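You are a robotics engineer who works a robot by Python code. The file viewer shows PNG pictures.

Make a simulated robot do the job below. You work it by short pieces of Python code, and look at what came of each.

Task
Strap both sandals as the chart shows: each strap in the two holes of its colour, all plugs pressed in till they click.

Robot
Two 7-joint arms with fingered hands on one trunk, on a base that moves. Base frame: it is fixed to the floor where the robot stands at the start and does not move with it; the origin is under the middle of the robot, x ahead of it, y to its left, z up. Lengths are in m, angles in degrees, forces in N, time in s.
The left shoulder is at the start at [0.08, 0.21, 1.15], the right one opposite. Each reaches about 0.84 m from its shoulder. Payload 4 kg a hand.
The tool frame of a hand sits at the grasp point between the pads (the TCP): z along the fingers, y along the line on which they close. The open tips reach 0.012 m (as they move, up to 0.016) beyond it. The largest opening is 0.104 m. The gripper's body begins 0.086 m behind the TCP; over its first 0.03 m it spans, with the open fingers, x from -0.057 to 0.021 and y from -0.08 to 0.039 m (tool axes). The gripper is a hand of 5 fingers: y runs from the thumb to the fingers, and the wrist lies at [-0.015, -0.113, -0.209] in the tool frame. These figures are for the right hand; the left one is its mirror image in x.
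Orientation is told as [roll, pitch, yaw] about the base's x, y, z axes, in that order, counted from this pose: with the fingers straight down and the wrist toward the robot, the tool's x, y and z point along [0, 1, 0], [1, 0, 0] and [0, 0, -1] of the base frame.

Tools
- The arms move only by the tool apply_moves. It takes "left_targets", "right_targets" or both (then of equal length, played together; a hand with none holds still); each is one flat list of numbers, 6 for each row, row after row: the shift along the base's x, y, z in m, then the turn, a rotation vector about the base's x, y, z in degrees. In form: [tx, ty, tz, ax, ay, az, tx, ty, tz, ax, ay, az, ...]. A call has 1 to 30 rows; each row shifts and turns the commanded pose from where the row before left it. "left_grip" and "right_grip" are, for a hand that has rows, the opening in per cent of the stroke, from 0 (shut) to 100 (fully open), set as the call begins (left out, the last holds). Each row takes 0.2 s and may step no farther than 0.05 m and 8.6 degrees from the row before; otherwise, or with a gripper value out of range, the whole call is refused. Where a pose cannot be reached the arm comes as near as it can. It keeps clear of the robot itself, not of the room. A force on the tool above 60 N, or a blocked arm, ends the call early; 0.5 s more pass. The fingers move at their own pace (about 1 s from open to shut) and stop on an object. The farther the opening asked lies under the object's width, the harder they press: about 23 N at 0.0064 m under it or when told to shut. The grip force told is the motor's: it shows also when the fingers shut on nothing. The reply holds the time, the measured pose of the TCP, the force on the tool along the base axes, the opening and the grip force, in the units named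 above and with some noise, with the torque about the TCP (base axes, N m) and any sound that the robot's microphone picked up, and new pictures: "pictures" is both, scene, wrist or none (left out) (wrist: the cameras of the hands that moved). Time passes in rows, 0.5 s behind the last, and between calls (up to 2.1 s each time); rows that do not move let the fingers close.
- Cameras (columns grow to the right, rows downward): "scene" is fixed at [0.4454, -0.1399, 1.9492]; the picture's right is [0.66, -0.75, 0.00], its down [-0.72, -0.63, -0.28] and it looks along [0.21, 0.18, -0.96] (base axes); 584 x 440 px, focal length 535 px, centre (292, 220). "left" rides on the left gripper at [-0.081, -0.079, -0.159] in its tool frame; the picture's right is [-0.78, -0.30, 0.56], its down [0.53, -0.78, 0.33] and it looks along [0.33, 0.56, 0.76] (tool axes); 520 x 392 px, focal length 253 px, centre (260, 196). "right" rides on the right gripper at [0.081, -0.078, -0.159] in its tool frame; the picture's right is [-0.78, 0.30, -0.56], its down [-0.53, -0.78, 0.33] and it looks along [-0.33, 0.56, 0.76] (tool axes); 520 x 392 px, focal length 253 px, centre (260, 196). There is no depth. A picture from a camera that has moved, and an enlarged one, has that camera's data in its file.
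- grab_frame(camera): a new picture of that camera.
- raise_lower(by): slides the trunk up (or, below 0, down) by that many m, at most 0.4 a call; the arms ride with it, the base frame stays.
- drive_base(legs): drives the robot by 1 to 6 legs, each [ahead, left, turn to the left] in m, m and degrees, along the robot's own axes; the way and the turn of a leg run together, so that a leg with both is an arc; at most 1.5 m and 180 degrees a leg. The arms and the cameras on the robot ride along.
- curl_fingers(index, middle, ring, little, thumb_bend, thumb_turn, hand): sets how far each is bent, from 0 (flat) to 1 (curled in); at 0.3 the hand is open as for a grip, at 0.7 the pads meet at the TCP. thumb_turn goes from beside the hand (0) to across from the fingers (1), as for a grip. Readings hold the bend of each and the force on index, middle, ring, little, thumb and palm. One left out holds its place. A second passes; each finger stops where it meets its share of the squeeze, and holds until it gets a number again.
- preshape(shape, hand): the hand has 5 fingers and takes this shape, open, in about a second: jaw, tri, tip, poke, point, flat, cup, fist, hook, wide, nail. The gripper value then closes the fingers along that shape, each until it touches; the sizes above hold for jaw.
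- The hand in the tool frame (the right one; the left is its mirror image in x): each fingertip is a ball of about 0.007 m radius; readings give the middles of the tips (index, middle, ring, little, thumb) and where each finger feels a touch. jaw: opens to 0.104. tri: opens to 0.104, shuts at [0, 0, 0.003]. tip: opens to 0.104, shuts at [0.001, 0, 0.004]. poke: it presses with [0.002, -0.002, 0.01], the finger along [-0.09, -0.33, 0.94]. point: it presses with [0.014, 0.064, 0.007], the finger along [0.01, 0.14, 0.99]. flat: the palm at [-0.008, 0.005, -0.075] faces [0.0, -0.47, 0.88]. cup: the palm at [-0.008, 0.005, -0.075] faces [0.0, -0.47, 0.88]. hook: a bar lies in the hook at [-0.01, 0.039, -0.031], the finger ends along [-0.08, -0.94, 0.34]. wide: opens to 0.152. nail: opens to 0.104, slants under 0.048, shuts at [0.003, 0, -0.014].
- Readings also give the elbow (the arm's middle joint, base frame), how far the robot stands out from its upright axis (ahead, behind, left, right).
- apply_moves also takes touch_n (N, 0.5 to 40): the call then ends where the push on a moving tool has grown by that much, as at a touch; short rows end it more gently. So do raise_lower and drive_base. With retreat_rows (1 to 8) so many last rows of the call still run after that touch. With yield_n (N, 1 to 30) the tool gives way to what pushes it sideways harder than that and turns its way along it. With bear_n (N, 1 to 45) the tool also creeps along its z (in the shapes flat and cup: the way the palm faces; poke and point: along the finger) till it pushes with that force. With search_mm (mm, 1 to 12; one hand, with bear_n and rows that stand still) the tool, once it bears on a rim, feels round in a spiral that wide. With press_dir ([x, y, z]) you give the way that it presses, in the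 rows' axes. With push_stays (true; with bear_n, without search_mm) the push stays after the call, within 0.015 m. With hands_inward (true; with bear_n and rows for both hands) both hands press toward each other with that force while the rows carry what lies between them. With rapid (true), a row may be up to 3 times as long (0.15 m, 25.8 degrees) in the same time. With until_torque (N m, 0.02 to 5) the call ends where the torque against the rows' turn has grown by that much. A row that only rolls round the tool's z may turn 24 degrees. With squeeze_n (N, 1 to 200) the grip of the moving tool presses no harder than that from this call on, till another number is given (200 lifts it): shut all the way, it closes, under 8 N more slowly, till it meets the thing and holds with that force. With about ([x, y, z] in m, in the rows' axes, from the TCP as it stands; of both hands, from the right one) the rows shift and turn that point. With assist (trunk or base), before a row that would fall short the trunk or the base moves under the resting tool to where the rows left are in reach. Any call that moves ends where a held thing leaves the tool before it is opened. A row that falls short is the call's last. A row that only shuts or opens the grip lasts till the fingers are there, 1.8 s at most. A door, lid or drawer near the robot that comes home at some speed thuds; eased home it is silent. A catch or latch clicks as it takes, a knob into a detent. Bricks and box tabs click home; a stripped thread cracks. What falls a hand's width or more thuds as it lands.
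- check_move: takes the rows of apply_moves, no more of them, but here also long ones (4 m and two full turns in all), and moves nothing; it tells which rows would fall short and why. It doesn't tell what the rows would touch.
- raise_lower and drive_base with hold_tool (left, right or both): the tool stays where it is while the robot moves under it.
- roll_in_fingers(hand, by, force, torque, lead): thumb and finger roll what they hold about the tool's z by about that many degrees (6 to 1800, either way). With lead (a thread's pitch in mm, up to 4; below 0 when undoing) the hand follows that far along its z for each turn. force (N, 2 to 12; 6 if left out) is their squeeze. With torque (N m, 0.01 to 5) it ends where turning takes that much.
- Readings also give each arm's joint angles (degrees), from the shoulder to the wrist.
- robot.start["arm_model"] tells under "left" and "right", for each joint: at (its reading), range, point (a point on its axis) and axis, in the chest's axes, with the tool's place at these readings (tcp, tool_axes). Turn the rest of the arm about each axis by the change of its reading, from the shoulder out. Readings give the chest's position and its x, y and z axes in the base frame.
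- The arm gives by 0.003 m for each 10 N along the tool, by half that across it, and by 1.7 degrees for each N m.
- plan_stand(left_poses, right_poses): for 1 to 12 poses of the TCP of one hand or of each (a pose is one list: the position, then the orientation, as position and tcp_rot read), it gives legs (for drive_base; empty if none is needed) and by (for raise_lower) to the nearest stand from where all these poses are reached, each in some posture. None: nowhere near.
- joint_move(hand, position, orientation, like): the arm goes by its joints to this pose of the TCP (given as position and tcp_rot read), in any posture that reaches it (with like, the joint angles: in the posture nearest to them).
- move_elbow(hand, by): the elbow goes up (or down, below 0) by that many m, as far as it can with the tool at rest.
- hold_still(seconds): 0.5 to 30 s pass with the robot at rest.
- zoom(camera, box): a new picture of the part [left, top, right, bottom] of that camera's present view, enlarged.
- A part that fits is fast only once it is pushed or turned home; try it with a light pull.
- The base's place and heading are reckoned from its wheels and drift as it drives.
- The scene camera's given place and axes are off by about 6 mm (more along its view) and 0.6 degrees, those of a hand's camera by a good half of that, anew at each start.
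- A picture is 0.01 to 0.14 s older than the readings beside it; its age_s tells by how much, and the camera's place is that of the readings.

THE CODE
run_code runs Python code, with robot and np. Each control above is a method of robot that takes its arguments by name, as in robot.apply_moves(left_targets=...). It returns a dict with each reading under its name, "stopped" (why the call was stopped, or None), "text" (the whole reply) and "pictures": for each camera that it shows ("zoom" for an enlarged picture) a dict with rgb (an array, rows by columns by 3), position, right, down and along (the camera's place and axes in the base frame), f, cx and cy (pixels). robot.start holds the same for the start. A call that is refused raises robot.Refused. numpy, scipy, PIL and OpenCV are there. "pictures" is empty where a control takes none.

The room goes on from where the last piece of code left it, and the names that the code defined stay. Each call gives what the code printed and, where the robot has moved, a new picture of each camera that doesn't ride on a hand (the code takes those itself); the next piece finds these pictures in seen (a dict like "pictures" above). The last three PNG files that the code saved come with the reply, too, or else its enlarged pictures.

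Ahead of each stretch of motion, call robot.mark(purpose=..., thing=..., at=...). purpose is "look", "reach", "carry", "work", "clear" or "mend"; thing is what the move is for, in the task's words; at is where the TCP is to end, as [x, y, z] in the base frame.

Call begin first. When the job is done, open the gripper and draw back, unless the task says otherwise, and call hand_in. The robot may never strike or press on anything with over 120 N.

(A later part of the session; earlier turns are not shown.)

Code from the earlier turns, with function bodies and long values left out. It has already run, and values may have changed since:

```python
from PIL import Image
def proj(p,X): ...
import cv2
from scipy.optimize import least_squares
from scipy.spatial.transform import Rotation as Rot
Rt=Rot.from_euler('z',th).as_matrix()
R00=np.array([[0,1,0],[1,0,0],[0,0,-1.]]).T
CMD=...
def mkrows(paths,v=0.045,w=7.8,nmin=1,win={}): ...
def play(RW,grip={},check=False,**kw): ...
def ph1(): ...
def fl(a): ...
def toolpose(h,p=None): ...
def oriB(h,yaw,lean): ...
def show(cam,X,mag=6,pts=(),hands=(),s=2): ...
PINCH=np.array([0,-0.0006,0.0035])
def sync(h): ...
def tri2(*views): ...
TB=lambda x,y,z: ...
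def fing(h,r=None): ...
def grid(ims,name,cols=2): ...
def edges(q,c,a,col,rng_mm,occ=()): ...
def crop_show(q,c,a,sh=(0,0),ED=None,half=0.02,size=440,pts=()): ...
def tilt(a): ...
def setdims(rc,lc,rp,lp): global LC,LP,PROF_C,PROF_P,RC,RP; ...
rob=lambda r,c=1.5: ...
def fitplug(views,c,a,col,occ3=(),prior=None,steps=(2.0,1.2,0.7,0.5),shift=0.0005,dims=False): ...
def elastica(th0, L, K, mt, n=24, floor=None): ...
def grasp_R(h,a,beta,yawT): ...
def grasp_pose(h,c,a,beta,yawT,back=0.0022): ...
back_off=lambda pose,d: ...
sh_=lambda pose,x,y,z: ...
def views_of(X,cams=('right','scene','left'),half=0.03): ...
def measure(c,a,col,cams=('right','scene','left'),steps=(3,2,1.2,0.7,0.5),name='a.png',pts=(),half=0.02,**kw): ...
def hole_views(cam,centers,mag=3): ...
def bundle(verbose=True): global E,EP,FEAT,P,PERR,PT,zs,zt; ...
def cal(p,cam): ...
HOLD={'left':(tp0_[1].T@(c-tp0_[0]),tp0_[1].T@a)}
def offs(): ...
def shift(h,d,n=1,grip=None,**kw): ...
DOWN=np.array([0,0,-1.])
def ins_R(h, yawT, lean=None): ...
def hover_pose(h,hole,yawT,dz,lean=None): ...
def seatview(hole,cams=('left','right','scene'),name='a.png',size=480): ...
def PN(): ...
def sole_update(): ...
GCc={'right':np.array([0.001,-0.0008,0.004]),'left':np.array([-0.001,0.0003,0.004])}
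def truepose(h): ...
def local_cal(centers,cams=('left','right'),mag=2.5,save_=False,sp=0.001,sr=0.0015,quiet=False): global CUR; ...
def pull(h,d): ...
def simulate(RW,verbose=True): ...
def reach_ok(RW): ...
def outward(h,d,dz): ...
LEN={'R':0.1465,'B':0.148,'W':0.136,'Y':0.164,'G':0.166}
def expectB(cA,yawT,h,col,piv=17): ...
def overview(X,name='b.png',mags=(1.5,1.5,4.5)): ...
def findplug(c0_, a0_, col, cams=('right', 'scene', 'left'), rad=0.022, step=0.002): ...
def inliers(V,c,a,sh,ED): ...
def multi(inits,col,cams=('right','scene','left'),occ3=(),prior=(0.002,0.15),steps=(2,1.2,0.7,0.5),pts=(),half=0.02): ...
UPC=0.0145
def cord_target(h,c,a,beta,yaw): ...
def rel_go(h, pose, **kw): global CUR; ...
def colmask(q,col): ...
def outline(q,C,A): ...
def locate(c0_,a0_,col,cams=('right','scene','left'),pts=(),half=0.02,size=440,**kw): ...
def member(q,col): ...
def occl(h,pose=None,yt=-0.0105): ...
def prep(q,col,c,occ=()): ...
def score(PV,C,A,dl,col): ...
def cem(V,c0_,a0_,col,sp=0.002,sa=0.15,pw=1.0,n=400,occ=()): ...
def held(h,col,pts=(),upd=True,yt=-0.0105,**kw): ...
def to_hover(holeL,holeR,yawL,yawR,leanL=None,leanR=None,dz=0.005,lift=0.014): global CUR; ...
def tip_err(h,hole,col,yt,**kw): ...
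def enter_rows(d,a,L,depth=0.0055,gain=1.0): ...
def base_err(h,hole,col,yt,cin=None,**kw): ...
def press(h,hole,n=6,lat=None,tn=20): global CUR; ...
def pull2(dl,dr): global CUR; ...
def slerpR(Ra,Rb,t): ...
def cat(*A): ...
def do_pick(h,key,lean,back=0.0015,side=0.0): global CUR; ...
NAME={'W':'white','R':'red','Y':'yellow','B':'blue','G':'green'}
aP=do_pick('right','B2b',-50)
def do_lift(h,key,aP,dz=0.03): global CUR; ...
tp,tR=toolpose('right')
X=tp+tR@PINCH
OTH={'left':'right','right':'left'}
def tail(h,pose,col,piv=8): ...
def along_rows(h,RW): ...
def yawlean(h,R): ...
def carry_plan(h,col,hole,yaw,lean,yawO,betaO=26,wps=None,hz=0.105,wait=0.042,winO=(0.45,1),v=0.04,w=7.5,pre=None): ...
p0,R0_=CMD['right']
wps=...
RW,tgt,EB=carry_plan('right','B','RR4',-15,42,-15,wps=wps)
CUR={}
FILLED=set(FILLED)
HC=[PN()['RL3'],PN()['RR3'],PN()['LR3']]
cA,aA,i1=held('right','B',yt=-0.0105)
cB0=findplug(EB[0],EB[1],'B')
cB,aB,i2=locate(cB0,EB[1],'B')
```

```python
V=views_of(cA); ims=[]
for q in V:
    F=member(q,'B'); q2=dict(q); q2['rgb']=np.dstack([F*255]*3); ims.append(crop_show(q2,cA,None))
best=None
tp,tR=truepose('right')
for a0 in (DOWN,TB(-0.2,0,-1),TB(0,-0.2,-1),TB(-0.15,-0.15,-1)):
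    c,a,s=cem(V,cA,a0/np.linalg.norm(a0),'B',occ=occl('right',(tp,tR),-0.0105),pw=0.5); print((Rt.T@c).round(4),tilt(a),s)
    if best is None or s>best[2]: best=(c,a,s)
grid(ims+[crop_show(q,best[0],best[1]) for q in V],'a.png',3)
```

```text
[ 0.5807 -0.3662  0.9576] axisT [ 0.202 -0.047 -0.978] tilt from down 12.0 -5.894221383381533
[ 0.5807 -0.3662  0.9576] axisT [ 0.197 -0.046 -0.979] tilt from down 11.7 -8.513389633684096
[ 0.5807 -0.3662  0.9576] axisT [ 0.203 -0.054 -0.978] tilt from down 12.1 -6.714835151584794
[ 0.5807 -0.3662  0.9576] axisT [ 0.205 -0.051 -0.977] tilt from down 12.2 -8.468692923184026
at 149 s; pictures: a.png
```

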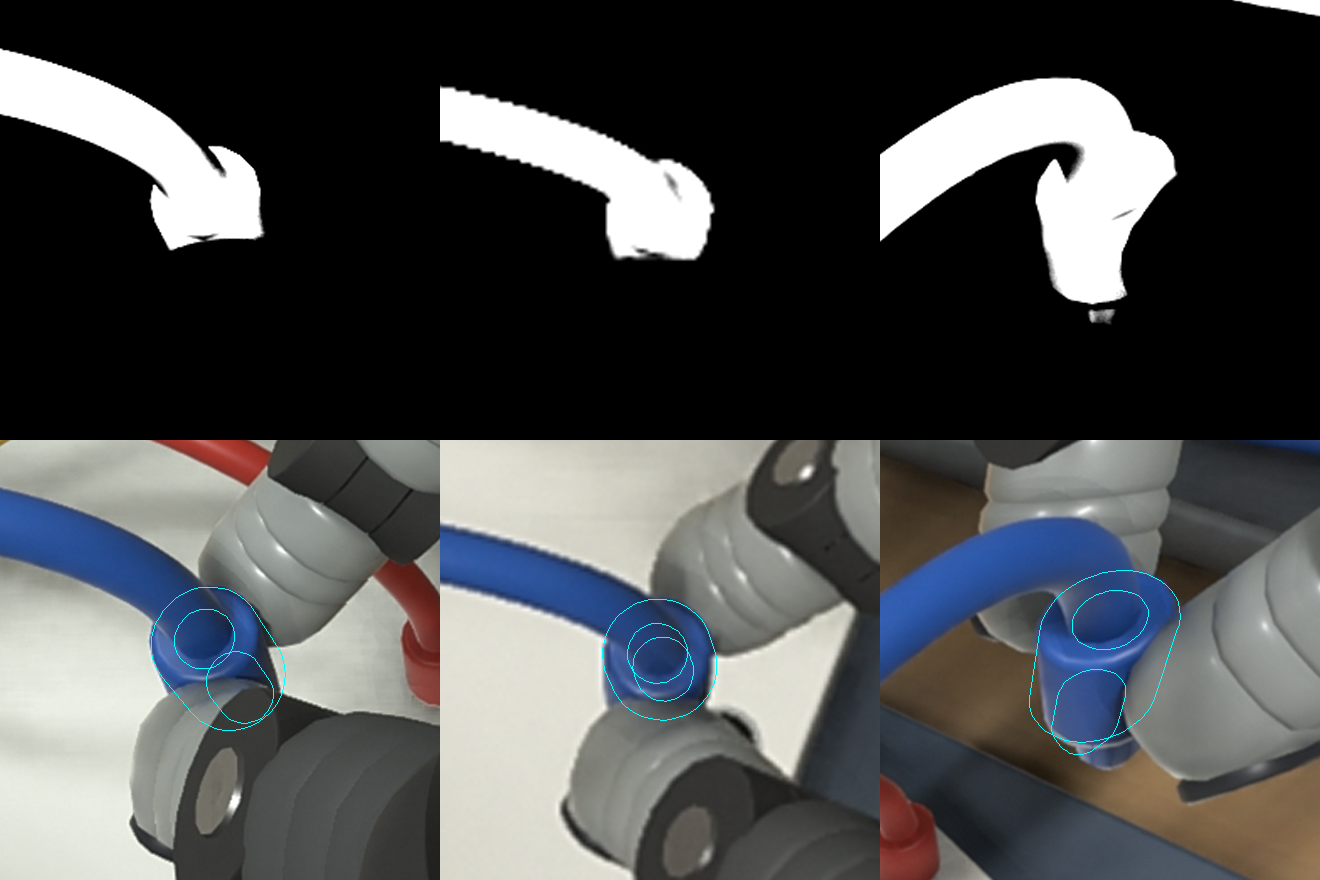

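```python
ims=[]
for q in V:
    im=np.asarray(crop_show(q,cA,None)).astype(np.float32)/255
    lab=cv2.cvtColor(im,cv2.COLOR_RGB2Lab); L,a,b=lab[...,0],lab[...,1],lab[...,2]; ch=np.hypot(a,b)/(L+16)*60; hue=np.degrees(np.arctan2(b,a))%360
    if q['cam']=='left':
        for nm,(u,v) in dict(pin=(222,318),pin2=(205,313),pin3=(240,312),side=(166,260),side2=(170,280),base=(215,298),mat=(120,330),mat2=(60,300),tray=(330,70),wood=(300,380),fing=(330,250),fing2=(140,170)).items(): print(nm,lab[v,u].round(1),ch[v,u].round(1),hue[v,u].round())
    if q['cam']=='right':
        for nm,(u,v) in dict(side=(268,215),side2=(268,235),s3=(160,200),s4=(215,160)).items(): print(nm,lab[v,u].round(1),ch[v,u].round(1),hue[v,u].round())
    ims.append(Image.fromarray(cv2.applyColorMap(np.clip(-b/(L+16)*60*8,0,255).astype(np.uint8),cv2.COLORMAP_JET)[...,::-1]))
grid(ims,'a.png',3)
crop_show(V[2],cA,None,size=900).save('b.png')
```

```text
side [22.4 -0.6 -0.9] 1.7 238.0
side2 [19.9  1.2 -5.3] 9.1 283.0
s3 [ 47.    7.4 -35.4] 34.4 282.0
s4 [ 28.2   0.7 -10. ] 13.6 274.0
pin [ 34.9   3.7 -19.2] 23.0 281.0
pin2 [ 47.9   2.3 -15.1] 14.4 279.0
pin3 [ 26.5   1.3 -11.3] 16.1 277.0
side [ 46.2   4.2 -19. ] 18.7 283.0
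side2 [ 43.3   4.2 -20.5] 21.2 282.0
base [ 32.3   7.4 -30.2] 38.6 284.0
mat [19.6 -0.3 -5.1] 8.7 267.0
mat2 [27.4 -1.4 -7.4] 10.4 259.0
tray [24.2 -0.6 -0.9] 1.6 238.0
wood [43.6  5.8 20.2] 21.2 74.0
fing [56.7 -2.2  1.6] 2.3 144.0
fing2 [30.2 -1.2  0.9] 2.0 143.0
at 149 s; pictures: a.png, b.png
```

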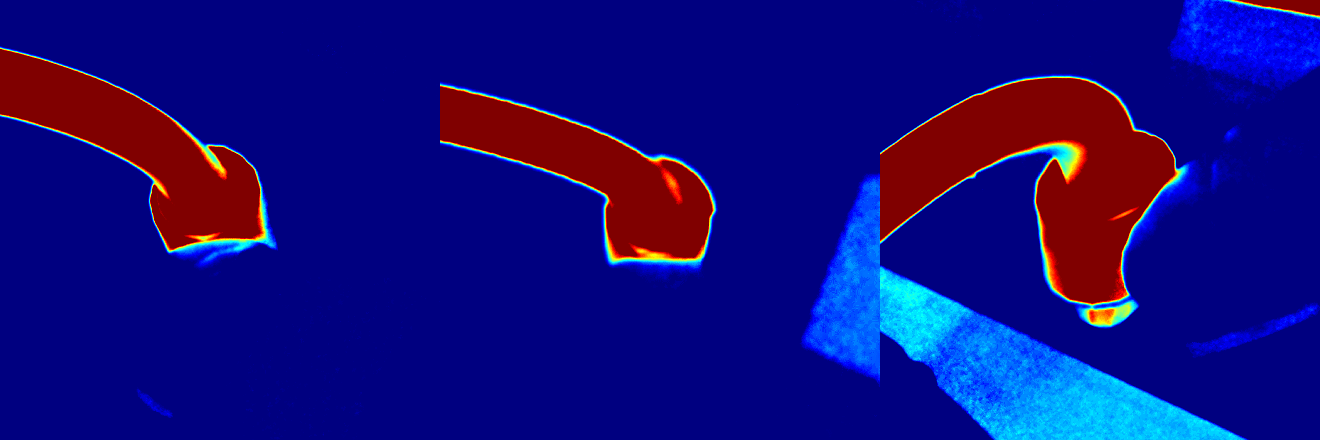

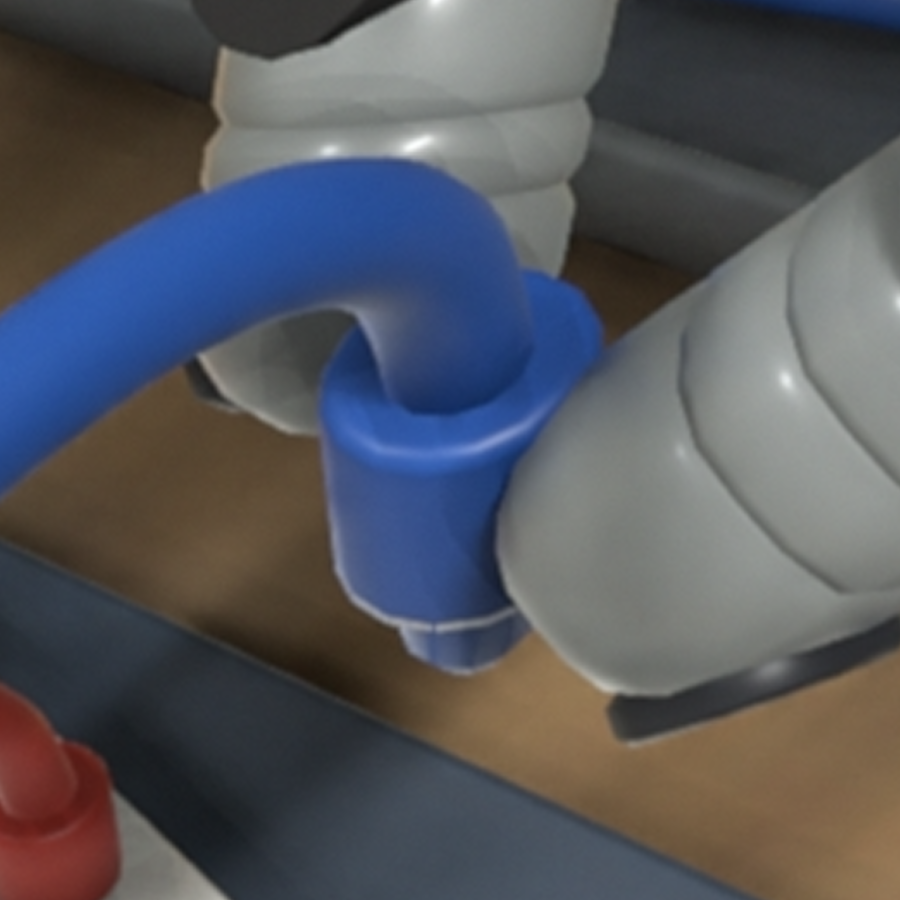

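```python
def member(q,col):
    lab=cv2.cvtColor(np.asarray(q['rgb']).astype(np.float32)/255,cv2.COLOR_RGB2Lab); L,a,b=lab[...,0],lab[...,1],lab[...,2]
    ch=np.hypot(a,b)/(L+16)*60; hue=np.degrees(np.arctan2(b,a))%360; st_=lambda x,l,h:np.clip((x-l)/(h-l),0,1)
    if col=='R': hh=(hue+180)%360-180; return st_(ch,10,20)*st_(-hh,-58,-48)*st_(hh,-10,5)
    if col=='Y': return st_(ch,8,15)*st_(hue,73,80)*st_(-hue,-112,-102)
    if col=='G': return st_(ch,6,13)*st_(hue,120,132)*st_(-hue,-185,-170)
    if col=='B': return np.maximum(st_(ch,19,30)*st_(hue,255,268),st_(ch,7,14)*st_(hue,268,276))*st_(-hue,-320,-305)
    return st_(-ch,-16,-10)*st_(L,22,42)
best=None
for a0 in (DOWN,TB(-0.2,0,-1),TB(0,-0.2,-1),TB(0.15,-0.15,-1)):
    c,a,s=cem(V,cA,a0/np.linalg.norm(a0),'B',occ=occl('right',(tp,tR),-0.0105),pw=0.5); print((Rt.T@c).round(4),tilt(a),s)
    if best is None or s>best[2]: best=(c,a,s)
cB,aB,i2=locate(cB,aB,'B')
grid([crop_show(q,best[0],best[1]) for q in V]+i2,'a.png',3)
print(tR.T@(best[0]-tp),tR.T@best[1])
```

```text
[ 0.5799 -0.3661  0.958 ] axisT [ 0.055 -0.057 -0.997] tilt from down 4.5 16.924526288266637
[ 0.5799 -0.3661  0.958 ] axisT [ 0.054 -0.056 -0.997] tilt from down 4.5 15.468202581241709
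[ 0.5799 -0.3661  0.958 ] axisT [ 0.055 -0.057 -0.997] tilt from down 4.5 16.579693901486596
[ 0.5799 -0.3661  0.958 ] axisT [ 0.055 -0.057 -0.997] tilt from down 4.6 16.624671158159448
 plug [ 0.5818 -0.2606  0.9361] axisT [ 0.047  0.582 -0.812] tilt from down 35.7 score 24
[0.00161031 0.00106383 0.00722597] [-0.69606397  0.06878534  0.71467722]
at 149 s; pictures: a.png
```

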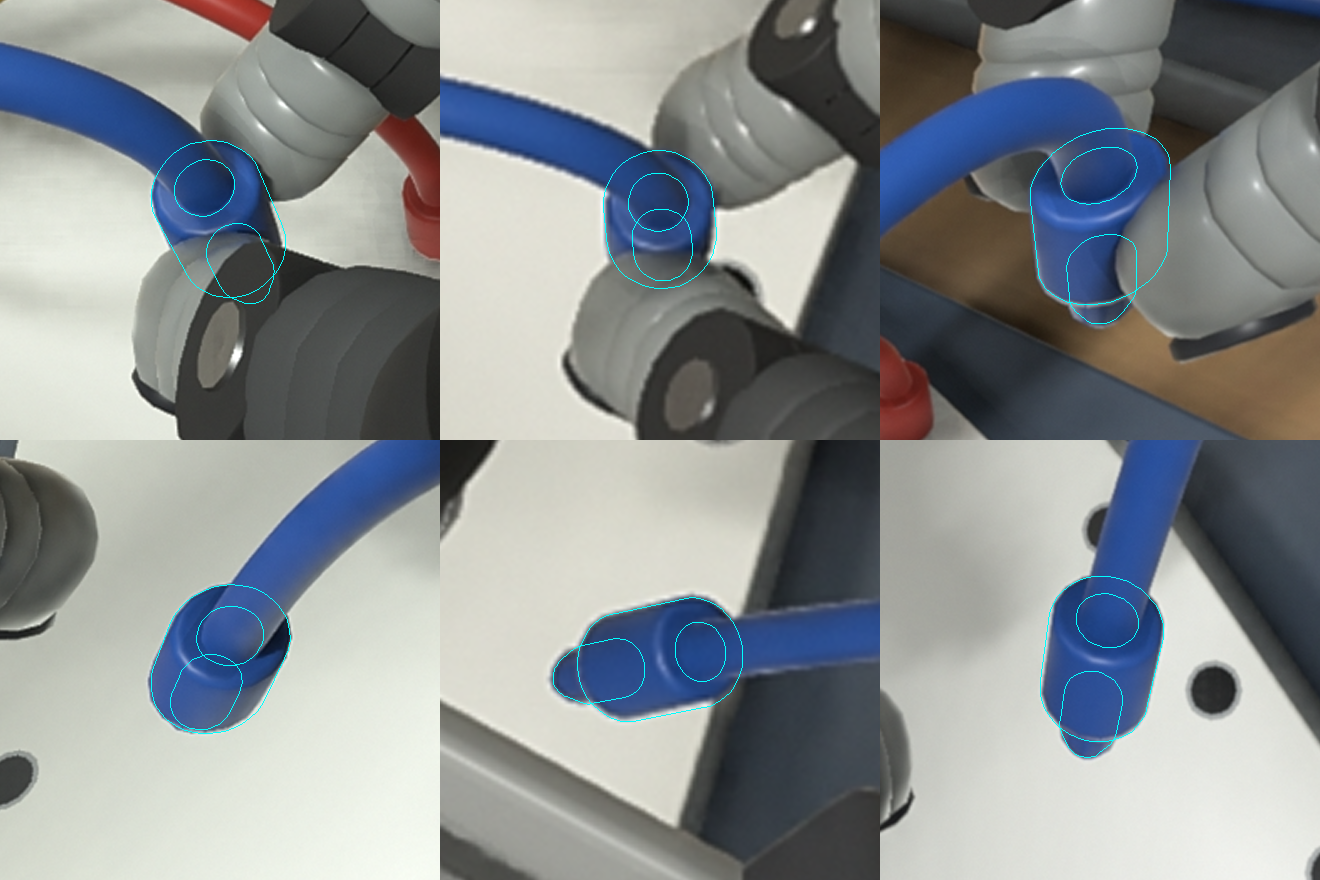

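```python
HOLD['right']=(tR.T@(best[0]-tp),tR.T@best[1]); cA,aA=best[:2]
def straddle(o,col,cA,cB,aB,beta=26,yaw=None,dist=0.026):
    global CUR
    dirn=cB-cA; dirn[2]=0; dirn/=np.linalg.norm(dirn); dT=Rt.T@dirn
    if yaw is None: yaw=np.degrees(np.arctan2(-dT[0],dT[1])) if o=='left' else np.degrees(np.arctan2(dT[0],-dT[1]))
    gp=cord_target(o,cB,aB,beta,yaw); CMD[o]=list(truepose(o))
    rel=(CMD[o][0]-gp[0]); dist=min(dist,max(rel@dirn-0.004,0.018))
    RW=mkrows({o:[(gp[0]+dirn*dist+(0,0,0.004),gp[1]),gp]},v=0.016,w=5)
    g=simulate(RW); print('   yaw',round(yaw),'yaw/lean',np.round(yawlean(o,gp[1])))
    if g>0.012 and reach_ok(RW):
        robot.mark(purpose='reach',thing='free end of the '+NAME[col]+' strap',at=fl(gp[0])); play(RW,{o:16}); CUR={}
        local_cal(HC); c,a,ims=locate(cB,aB,col,occ=occl(o,None,-0.015)); tp,tR=truepose(o); pin=tp+tR@GCc[o]
        e=c-UPC*a-pin; print('   cord - pinch T',(Rt.T@e*1000).round(1),'tool',(tR.T@e*1000).round(1))
        V=views_of(c-UPC*a); ims+= [crop_show(q,c-UPC*a,None,pts=[pin,c-UPC*a]) for q in V]
        grid(ims,'a.png',3); return c,a,e
    print('NOT MOVED',g)
cB,aB,e=straddle('left','B',cA,cB,aB,yaw=-4)
```

```text
sim left 6 rows q [61, 63, -73, 128, 34, -115, 58] err 0.0000 margin 0 elbow [ 0.47 -0.02  1.01] gaps: table 0.044 post 0.397 shelf 0.413
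  arm-arm gap min -0.006 at row 5, end -0.006
   yaw -4 yaw/lean [ -4. -10.  -0.]
NOT MOVED -0.006346975311561809
Traceback (most recent call last):
  File "code117", line 17, in <module>
    cB,aB,e=straddle('left','B',cA,cB,aB,yaw=-4)
    ^^^^^^^
TypeError: cannot unpack non-iterable NoneType object
at 149 s; pictures: none, as the robot has not moved
```

```python
dirn=cB-cA; dirn[2]=0; dirn/=np.linalg.norm(dirn)
for beta,yaw in ((32,-4),(36,-4),(32,-12),(36,-12),(40,-10)):
    gp=cord_target('left',cB,aB,beta,yaw)
    RW=mkrows({'left':[(gp[0]+dirn*0.026+(0,0,0.004),gp[1]),gp]},v=0.016,w=5); print(beta,yaw); simulate(RW)
```

```text
32 -4
  sim left 5 rows q [62, 52, -65, 130, 29, -115, 49] err 0.0000 margin 0 elbow [ 0.44 -0.04  0.96] gaps: table 0.043 post 0.414 shelf 0.431
  arm-arm gap min -0.003 at row 4, end -0.003
36 -4
  sim left 5 rows q [65, 49, -63, 130, 30, -112, 47] err 0.0000 margin 3 elbow [ 0.42 -0.03  0.95] gaps: table 0.043 post 0.426 shelf 0.443
  arm-arm gap min 0.004 at row 4, end 0.004
32 -12
  sim left 5 rows q [63, 53, -62, 127, 35, -114, 43] err 0.0000 margin 1 elbow [ 0.44 -0.03  0.96] gaps: table 0.045 post 0.422 shelf 0.439
  arm-arm gap min 0.001 at row 4, end 0.001
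36 -12
  sim left 5 rows q [65, 51, -61, 127, 38, -111, 43] err 0.0000 margin 4 elbow [ 0.43 -0.03  0.96] gaps: table 0.044 post 0.435 shelf 0.451
  arm-arm gap min 0.010 at row 4, end 0.010
40 -10
  sim left 5 rows q [68, 48, -60, 128, 38, -109, 43] err 0.0000 margin 6 elbow [ 0.41 -0.03  0.95] gaps: table 0.043 post 0.445 shelf 0.462
  arm-arm gap min 0.019 at row 4, end 0.019
at 149 s; pictures: none, as the robot has not moved
```

```python
out=straddle('left','B',cA,cB,aB,beta=38,yaw=-16)
if out: cB,aB,e=out
```

```text
sim left 5 rows q [67, 51, -59, 125, 42, -110, 40] err 0.0000 margin 5 elbow [ 0.42 -0.03  0.96] gaps: table 0.044 post 0.445 shelf 0.461
  arm-arm gap min 0.019 at row 4, end 0.019
   yaw -16 yaw/lean [-12.   3.   5.]
t 150.3 stopped: None {}
  left T [ 0.5799 -0.2698  0.953 ] err mm [-1.5 -1.9  1.2] deg 0.1 F [ 0.5 -1.6 -0.4] w 0.0172 gf 0.1 elbow [0.42 0.01 0.99] q [72, 59, -66, 126, 49, -104, 47]
  | left joints allow a turn about the tool's z of: [200.0, -90.0] | stops so far: 1
   corr left 8 holes [-0.7  0.1  0.1] rms 0.39 | right 8 holes [-0.1  0.7  0.8] rms 0.28
 plug [ 0.5801 -0.2604  0.9343] axisT [ 0.073  0.643 -0.762] tilt from down 40.3 score -1
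   cord - pinch T [-1.8 -0.1 -2.9] tool [-0.4 -1.5  3.1]
at 150 s; pictures: scene, a.png
```

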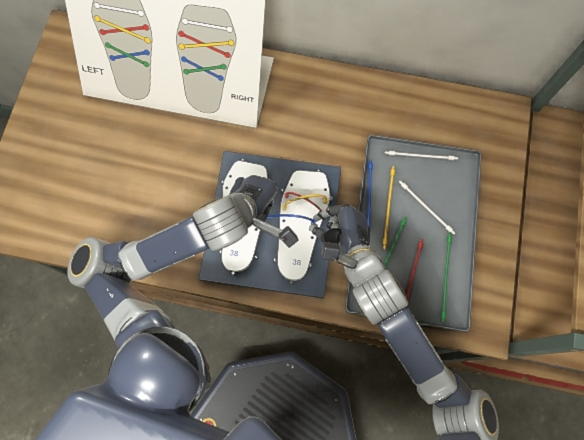

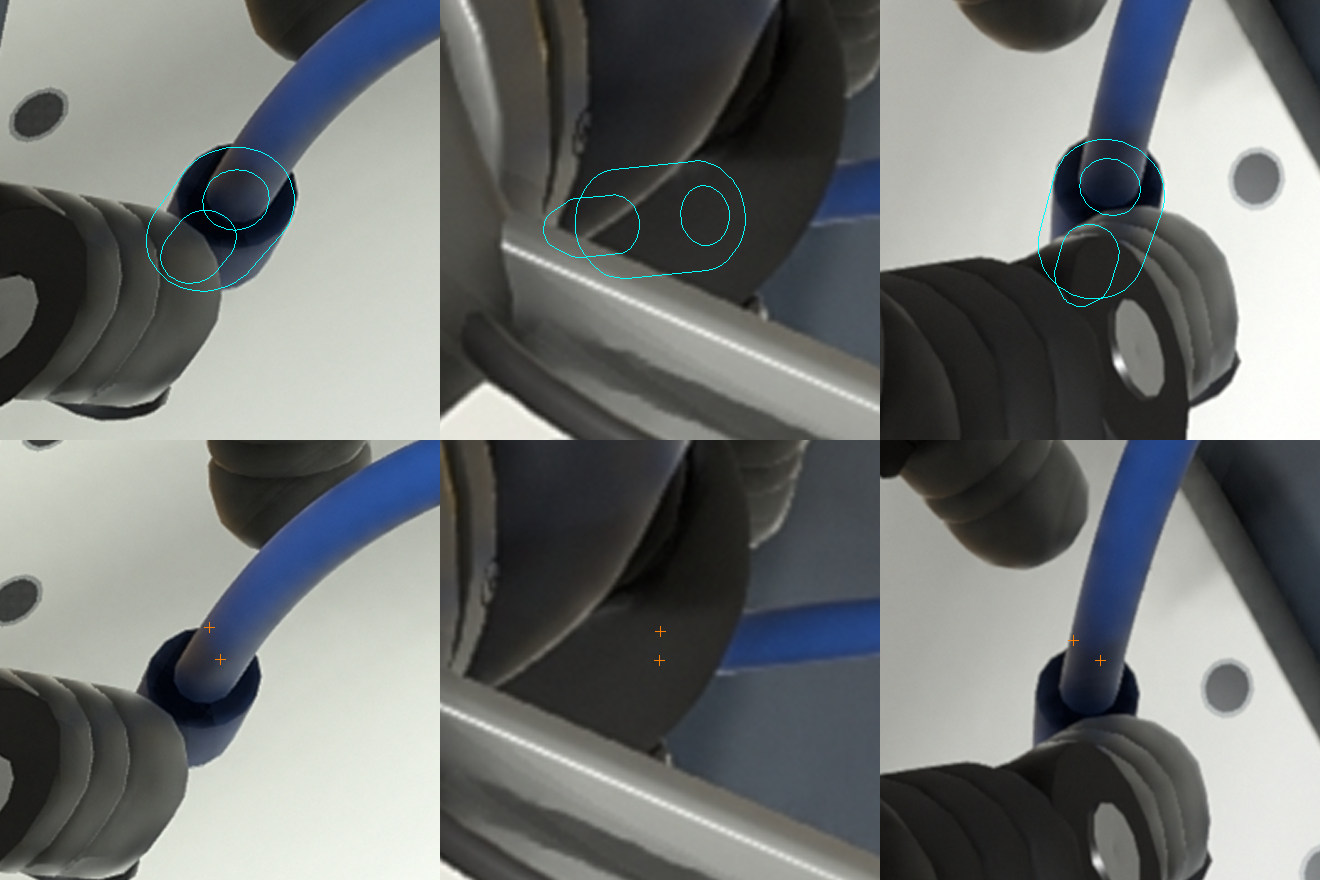

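```python
cB=TB(0.5818,-0.2606,0.9361); aB=TB(0.047,0.582,-0.812)
def nip(o,col,cB,aB,th=0.0012):
    global CUR
    tp,tR=truepose(o); e=cB-UPC*aB-(tp+tR@GCc[o]); print('   cord - pinch T',(Rt.T@e*1000).round(1),'tool',(tR.T@e*1000).round(1))
    if np.linalg.norm(e)>th:
        play({o:np.array([np.r_[e,0,0,0]])}); CUR={}; local_cal(HC,quiet=True)
        tp,tR=truepose(o); e=cB-UPC*aB-(tp+tR@GCc[o]); print('   cord - pinch T',(Rt.T@e*1000).round(1),'tool',(tR.T@e*1000).round(1))
    return e
e=nip('left','B',cB,aB)
V=views_of(cB,('right','left')); tp,tR=truepose('left')
grid([crop_show(q,cB,aB,pts=[tp+tR@GCc['left']],size=600) for q in V],'a.png',2)
```

```text
cord - pinch T [ 0.3  0.5 -0.4] tool [0.6 0.2 0.3]
at 150 s; pictures: a.png
```

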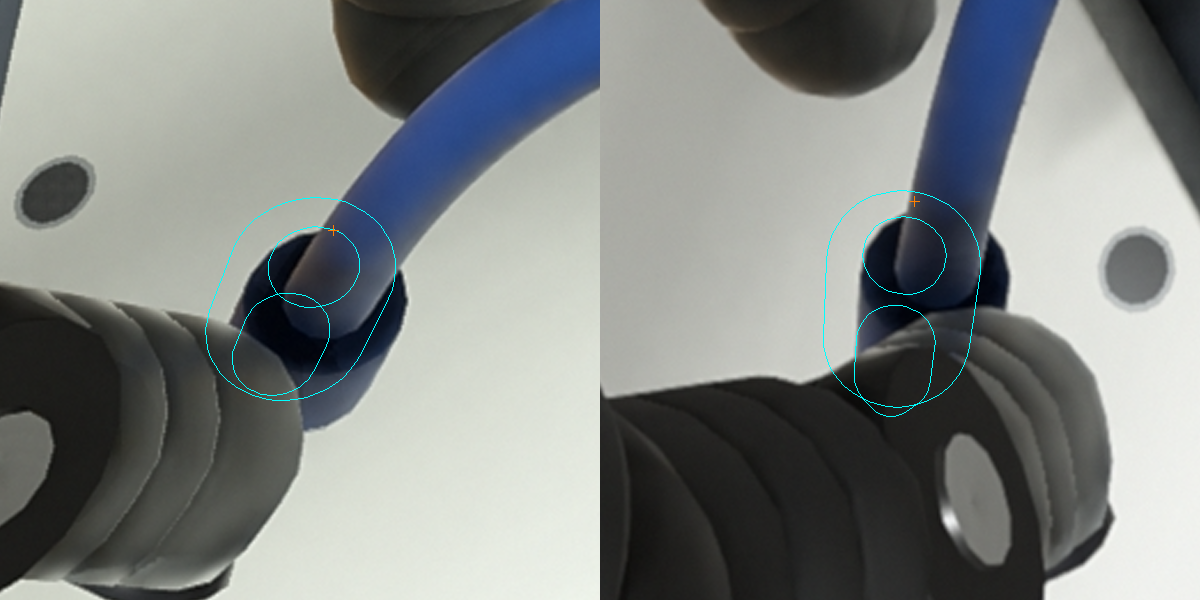

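```python
def cropcam(q,c,half=0.02,size=440):
    z=(c-q['position'])@q['along']; hp=half*q['f']/z; uv=proj(q,c); s=size/(2*hp)
    q2=dict(q);q2['f']=q['f']*s;q2['cx']=(q['cx']-uv[0]+hp)*s;q2['cy']=(q['cy']-uv[1]+hp)*s; return q2
Q=[cropcam(q,cB,size=600) for q in V]
top=tri2((Q[0],(333,298)),(Q[1],(336,272))) if False else None
from numpy.linalg import lstsq
def triq(*vs):
    f=lambda X:np.concatenate([proj(q,X)-np.array(uv) for q,uv in vs]); s=least_squares(f,cB,x_scale=1e-3); print('   resid px',s.fun.round(1)); return s.x
top=triq((Q[0],(333,298)),(Q[1],(336,272))); print((Rt.T@top).round(4),(Rt.T@(top-(cB-0.007*aB))*1000).round(1))
cB2=top+0.007*aB
grid([crop_show(q,cB2,aB,pts=[tp+tR@GCc['left']],size=600) for q in V],'a.png',2)
print((Rt.T@(cB2-UPC*aB-tp-tR@GCc['left'])*1000).round(1))
```

```text
   resid px [-0.2  1.6 -1.  -1.4]
[ 0.5805 -0.2648  0.9389] [-1.  -0.2 -2.8]
[-0.7  0.4 -3.2]
at 150 s; pictures: a.png
```

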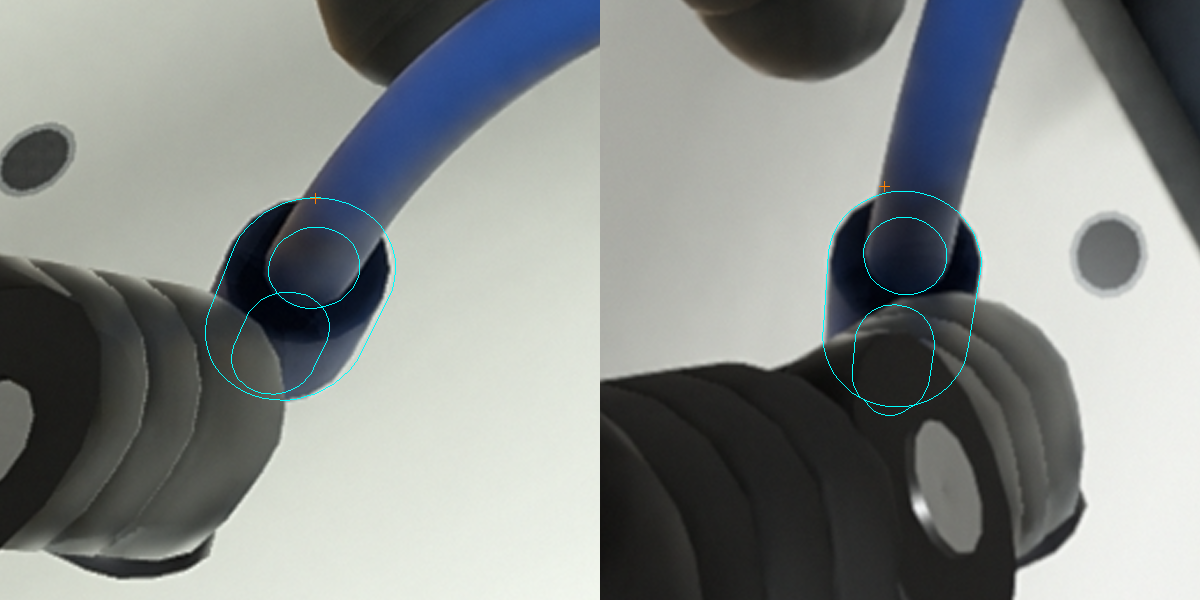

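```python
cB=cB2
def close_cord(o,col,cB,aB,extra=(0,0,0)):
    global CUR
    tp,tR=truepose(o); e=cB-UPC*aB-(tp+tR@GCc[o])+np.array(extra)
    if np.linalg.norm(e)>0.0018:
        play({o:np.array([np.r_[e,0,0,0]])}); rows=np.zeros((3,6))
    else: rows=np.array([np.r_[e,0,0,0],np.zeros(6),np.zeros(6)])
    play({o:rows},{o:0},squeeze_n=6); CUR={}; fing(o); local_cal(HC,quiet=True)
    tp,tR=truepose(o); at=tR.T@aB; HOLD[o]=(GCc[o]+UPC*at,at)
    c,a,ims=held(o,col,yt=-0.009); return c,a,ims
cB,aB,i2=close_cord('left','B',cB,aB,(0,0,-0.0005))
cA,aA,i1=held('right','B',yt=-0.0105,pw=0.6)
grid(i2+i1,'a.png',3); overview((cA+cB)/2)
```

```text
t 150.8 stopped: None {}
  left T [ 0.581  -0.2692  0.949 ] err mm [ 0.3 -1.7  0.9] deg 0.1 F [ 0.5 -0.3  1. ] w 0.0172 gf 0.0 elbow [0.42 0.01 1.  ] q [74, 60, -68, 126, 50, -102, 48]
  | left joints allow a turn about the tool's z of: [210.0, -100.0] | stops so far: 1
t 152.4 stopped: None {}
  left T [ 0.5812 -0.2692  0.949 ] err mm [ 0.6 -1.7  0.9] deg 0.1 F [0.1 0.2 0. ] w 0.0003 gf 5.8 elbow [0.42 0.01 1.  ] q [74, 60, -68, 126, 50, -102, 48]
  | left joints allow a turn about the tool's z of: [210.0, -100.0] | stops so far: 1
   idx [-1.3  7.6  5.4] thumb [-0.3 -9.5  4.3] forces [0.0, 0.0, 0.1, 0.0, 0.0, 0.0] []
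 plug [ 0.5796 -0.2614  0.931 ] axisT [ 0.178  0.556 -0.812] tilt from down 35.7 score 1
   in tool [ 6.5 -0.8 17.1] [0.613 0.135 0.778] beta 38
 plug [ 0.5784 -0.3658  0.9579] axisT [-0.104 -0.05  -0.993] tilt from down 6.6 score 18
   in tool [1.6 0.  6.8] [-0.719 -0.086  0.69 ] beta 46
at 152 s; pictures: scene, a.png, b.png
```

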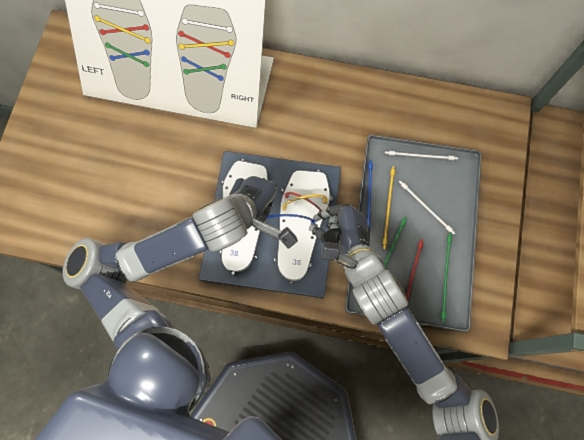

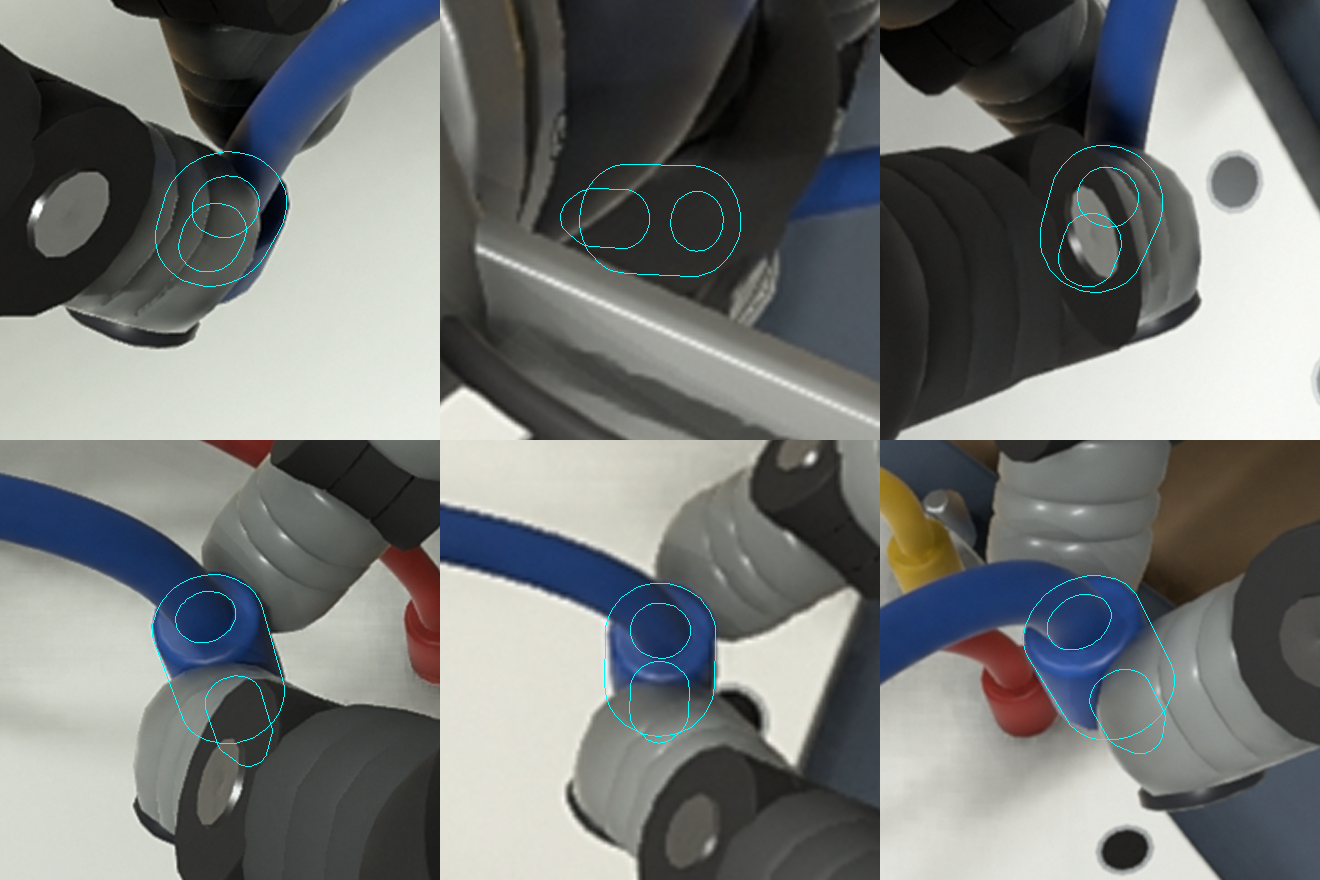

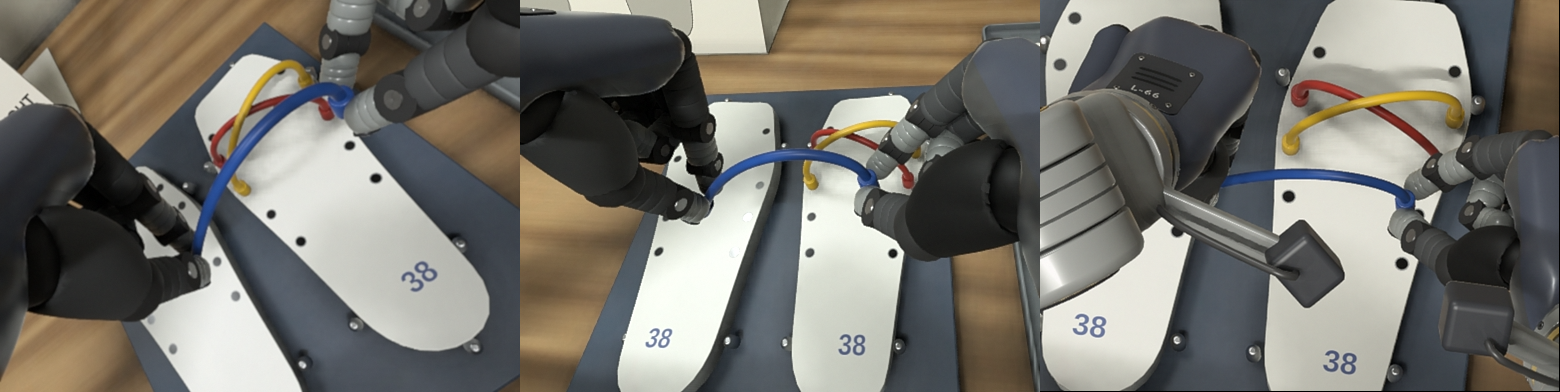

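```python
def nomcord(h,beta):
    s=-1 if h=='right' else 1; at=np.array([s*np.sin(np.radians(beta)),0,np.cos(np.radians(beta))]); HOLD[h]=(GCc[h]+UPC*at,at)
nomcord('left',38)
HOLD['right']=(np.array([0.0016,0.0005,0.007]),np.array([-0.71,0,0.704]))
robot.mark(purpose='carry',thing='blue strap',at=fl(PN()['RR4']+(0,0,0.025)))
ok=to_hover('RL3','RR4',-3,-20)
if ok:
    HC=[PN()['RL4'],PN()['RR3'],PN()['LR3']]; local_cal(HC)
    cL,aL,dL,i1=tip_err('left','RL3','B',-0.009)
    cR,aR,dR_,i2=tip_err('right','RR4','B',-0.0105)
    grid(i1+i2,'a.png',3); overview((cL+cR)/2)
```

```text
soles {'L': [-0.0, 0.0, np.float64(-0.09), 2], 'R': [-0.9, -0.8, np.float64(-0.16), 4]}
  sim left 9 rows q [105, 24, -83, 121, 47, -73, 31] err 0.0000 margin 2 elbow [ 0.27 -0.07  0.88] gaps: table 0.048 post 0.448 shelf 0.463
  sim right 9 rows q [6, 34, -64, 95, 18, -55, 76] err 0.0000 margin 48 elbow [ 0.2  -0.66  0.9 ] gaps: table 0.114 post 0.103 shelf 0.120
  arm-arm gap min 0.019 at row 0, end 0.041
t 154.6 stopped: None {}
  left T [ 0.6031 -0.3018  0.8912] err mm [-0.6 -1.6  0.5] deg 0.5 F [-0.2 -0.1  0.6] w 0.0003 gf 5.9 elbow [ 0.26 -0.1   0.87] q [104, 18, -78, 121, 45, -77, 27]
  right T [ 0.5727 -0.3765  0.8764] err mm [-0.3 -2.  -1. ] deg 0.1 F [-0.4 -0.7 -0.5] w 0.0048 gf 2.9 elbow [ 0.2  -0.66  0.9 ] q [6, 34, -64, 96, 18, -55, 76]
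  | left joints allow a turn about the tool's z of: [210.0, -120.0] | right joints allow a turn about the tool's z of: [140.0, -40.0] | stops so far: 1
   idx [-1.3  7.6  5.4] thumb [-0.3 -9.5  4.3] forces [0.0, 0.0, 0.1, 0.0, 0.0, 0.0] []
   idx [0.  9.7 4.5] thumb [ -0.7 -10.1   2.8] forces [3.3, 0.1, 0.1, 0.0, 3.1, 0.1] [('right_touch', [[0.0018, 0.0057, 0.0051], None, None, None, [0.0018, -0.0038, 0.0053]])]
   corr left 4 holes [ 0.4  0.4 -0.3] rms 0.18 | right 6 holes [-0.2  0.4  0.4] rms 0.23
 plug [ 0.6022 -0.3067  0.8724] axisT [-0.05   0.036 -0.998] tilt from down 3.5 score 10
   in tool [ 7.2 -0.8 18.2] [ 0.645 -0.055  0.762] beta 40
   tip - hole RL3 [-2.5 -2.6  3.8]
 plug [ 0.5764 -0.3697  0.8744] axisT [ 0.012  0.043 -0.999] tilt from down 2.6 score 21
   in tool [2.  0.6 6.9] [-0.679 -0.002  0.734] beta 43
   tip - hole RR4 [ 1.  -0.1  5.8]
at 155 s; pictures: scene, a.png, b.png
```

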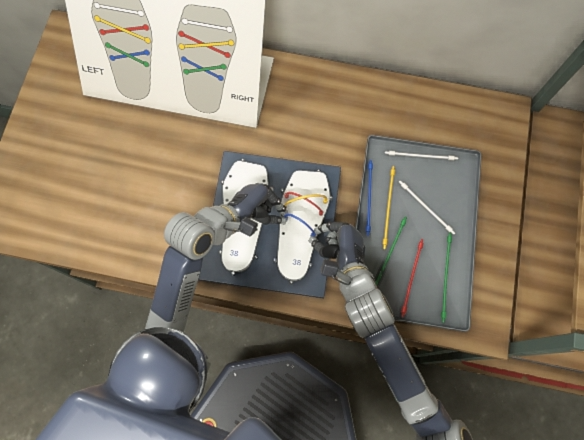

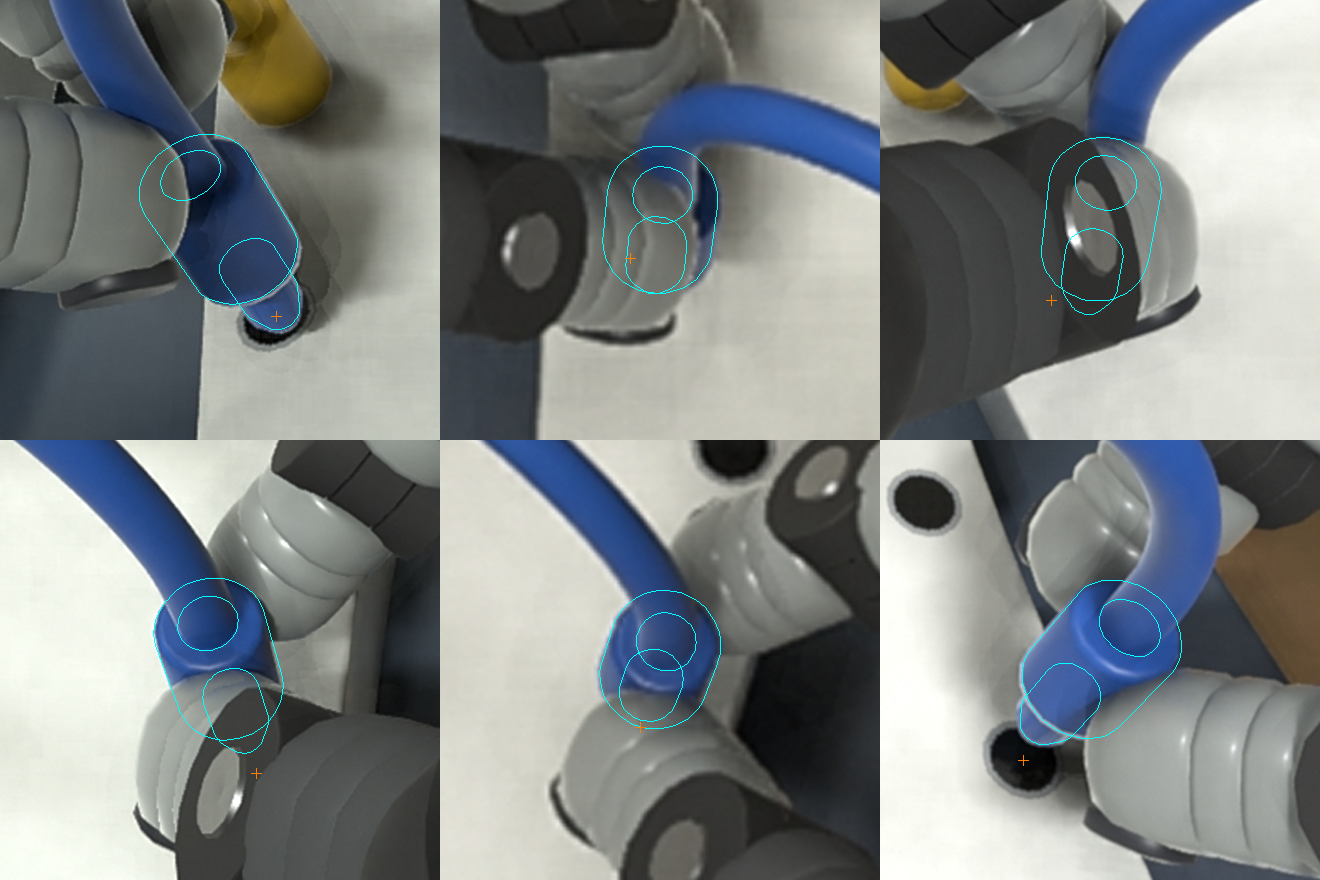

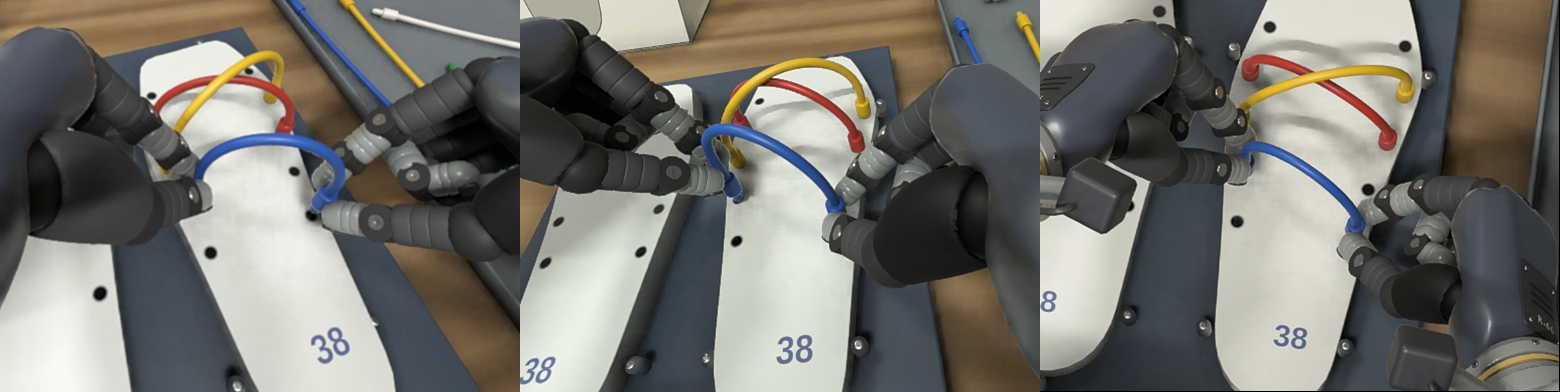

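```python
def enter(hl,hr,col,L,R_,cord):
    global CUR
    robot.mark(purpose='work',thing='put the '+NAME[col]+' plugs into their holes',at=fl(PN()[hr]+(0,0,0.015)))
    (aL,dL),(aR,dR_)=L,R_
    RW={'left':enter_rows(dL,aL,0.031 if cord=='left' else 0.017,0.006 if cord=='left' else 0.007),'right':enter_rows(dR_,aR,0.031 if cord=='right' else 0.017,0.006 if cord=='right' else 0.007)}
    r=play(RW,touch_n=5); CUR={}; FILLED.update((hl,hr)); local_cal(HC); fing('left'); fing('right')
    oL=base_err('left',hl,col,-0.009 if cord=='left' else -0.0105); oR=base_err('right',hr,col,-0.009 if cord=='right' else -0.0105)
    grid(oL[3]+oR[3],'a.png',3)
    for h,k in (('left',hl),('right',hr)):
        tp,tR=truepose(h); print('  ',h,'pinch-hole',(Rt.T@(tp+tR@GCc[h]-PN()[k])*1000).round(1))
    return oL,oR
oL,oR=enter('RL3','RR4','B',(aL,dL),(aR,dR_),'left')
```

```text
t 156.3 stopped: None {}
  left T [ 0.6038 -0.2981  0.8832] err mm [-0.9 -1.6  2.4] deg 0.5 F [-0.3 -0.1  3.8] w 0.0003 gf 5.6 elbow [ 0.25 -0.14  0.86] q [97, 10, -66, 120, 42, -82, 18]
  right T [ 0.5722 -0.3772  0.8661] err mm [-0.1 -3.5  1.5] deg 0.3 F [ 0.5 -1.6  3.4] w 0.0029 gf 5.3 elbow [ 0.19 -0.66  0.9 ] q [7, 33, -65, 94, 17, -53, 76]
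  | left joints allow a turn about the tool's z of: [200.0, -120.0] | right joints allow a turn about the tool's z of: [150.0, -260.0] | stops so far: 1
   corr left 4 holes [-0.8  0.5  0.8] rms 0.43 | right 6 holes [-0.2  0.2 -0.1] rms 0.22
   idx [-1.3  7.6  5.4] thumb [-0.3 -9.5  4.3] forces [0.1, 0.0, 0.0, 0.0, 0.1, 0.1] []
   idx [1.1 9.6 4.1] thumb [ 1.6 -9.   3.6] forces [4.0, 0.0, 0.0, 0.0, 4.8, 0.1] [('right_touch', [[0.0029, 0.0054, 0.0055], None, None, None, [0.0032, -0.004, 0.0046]])]
 plug [ 0.6041 -0.3026  0.8651] axisT [ 0.08   0.019 -0.997] tilt from down 4.7 score 14
   base - hole RL3 [0.8 1.  5.8]
 plug [ 0.5765 -0.3693  0.8649] axisT [-0.003 -0.014 -1.   ] tilt from down 0.8 score 17
   base - hole RR4 [ 0.9 -0.5  5.6]
   left pinch-hole [ 0.1  3.1 28.2]
   right pinch-hole [-2.4 -3.7 10.9]
at 156 s; pictures: scene, a.png
```

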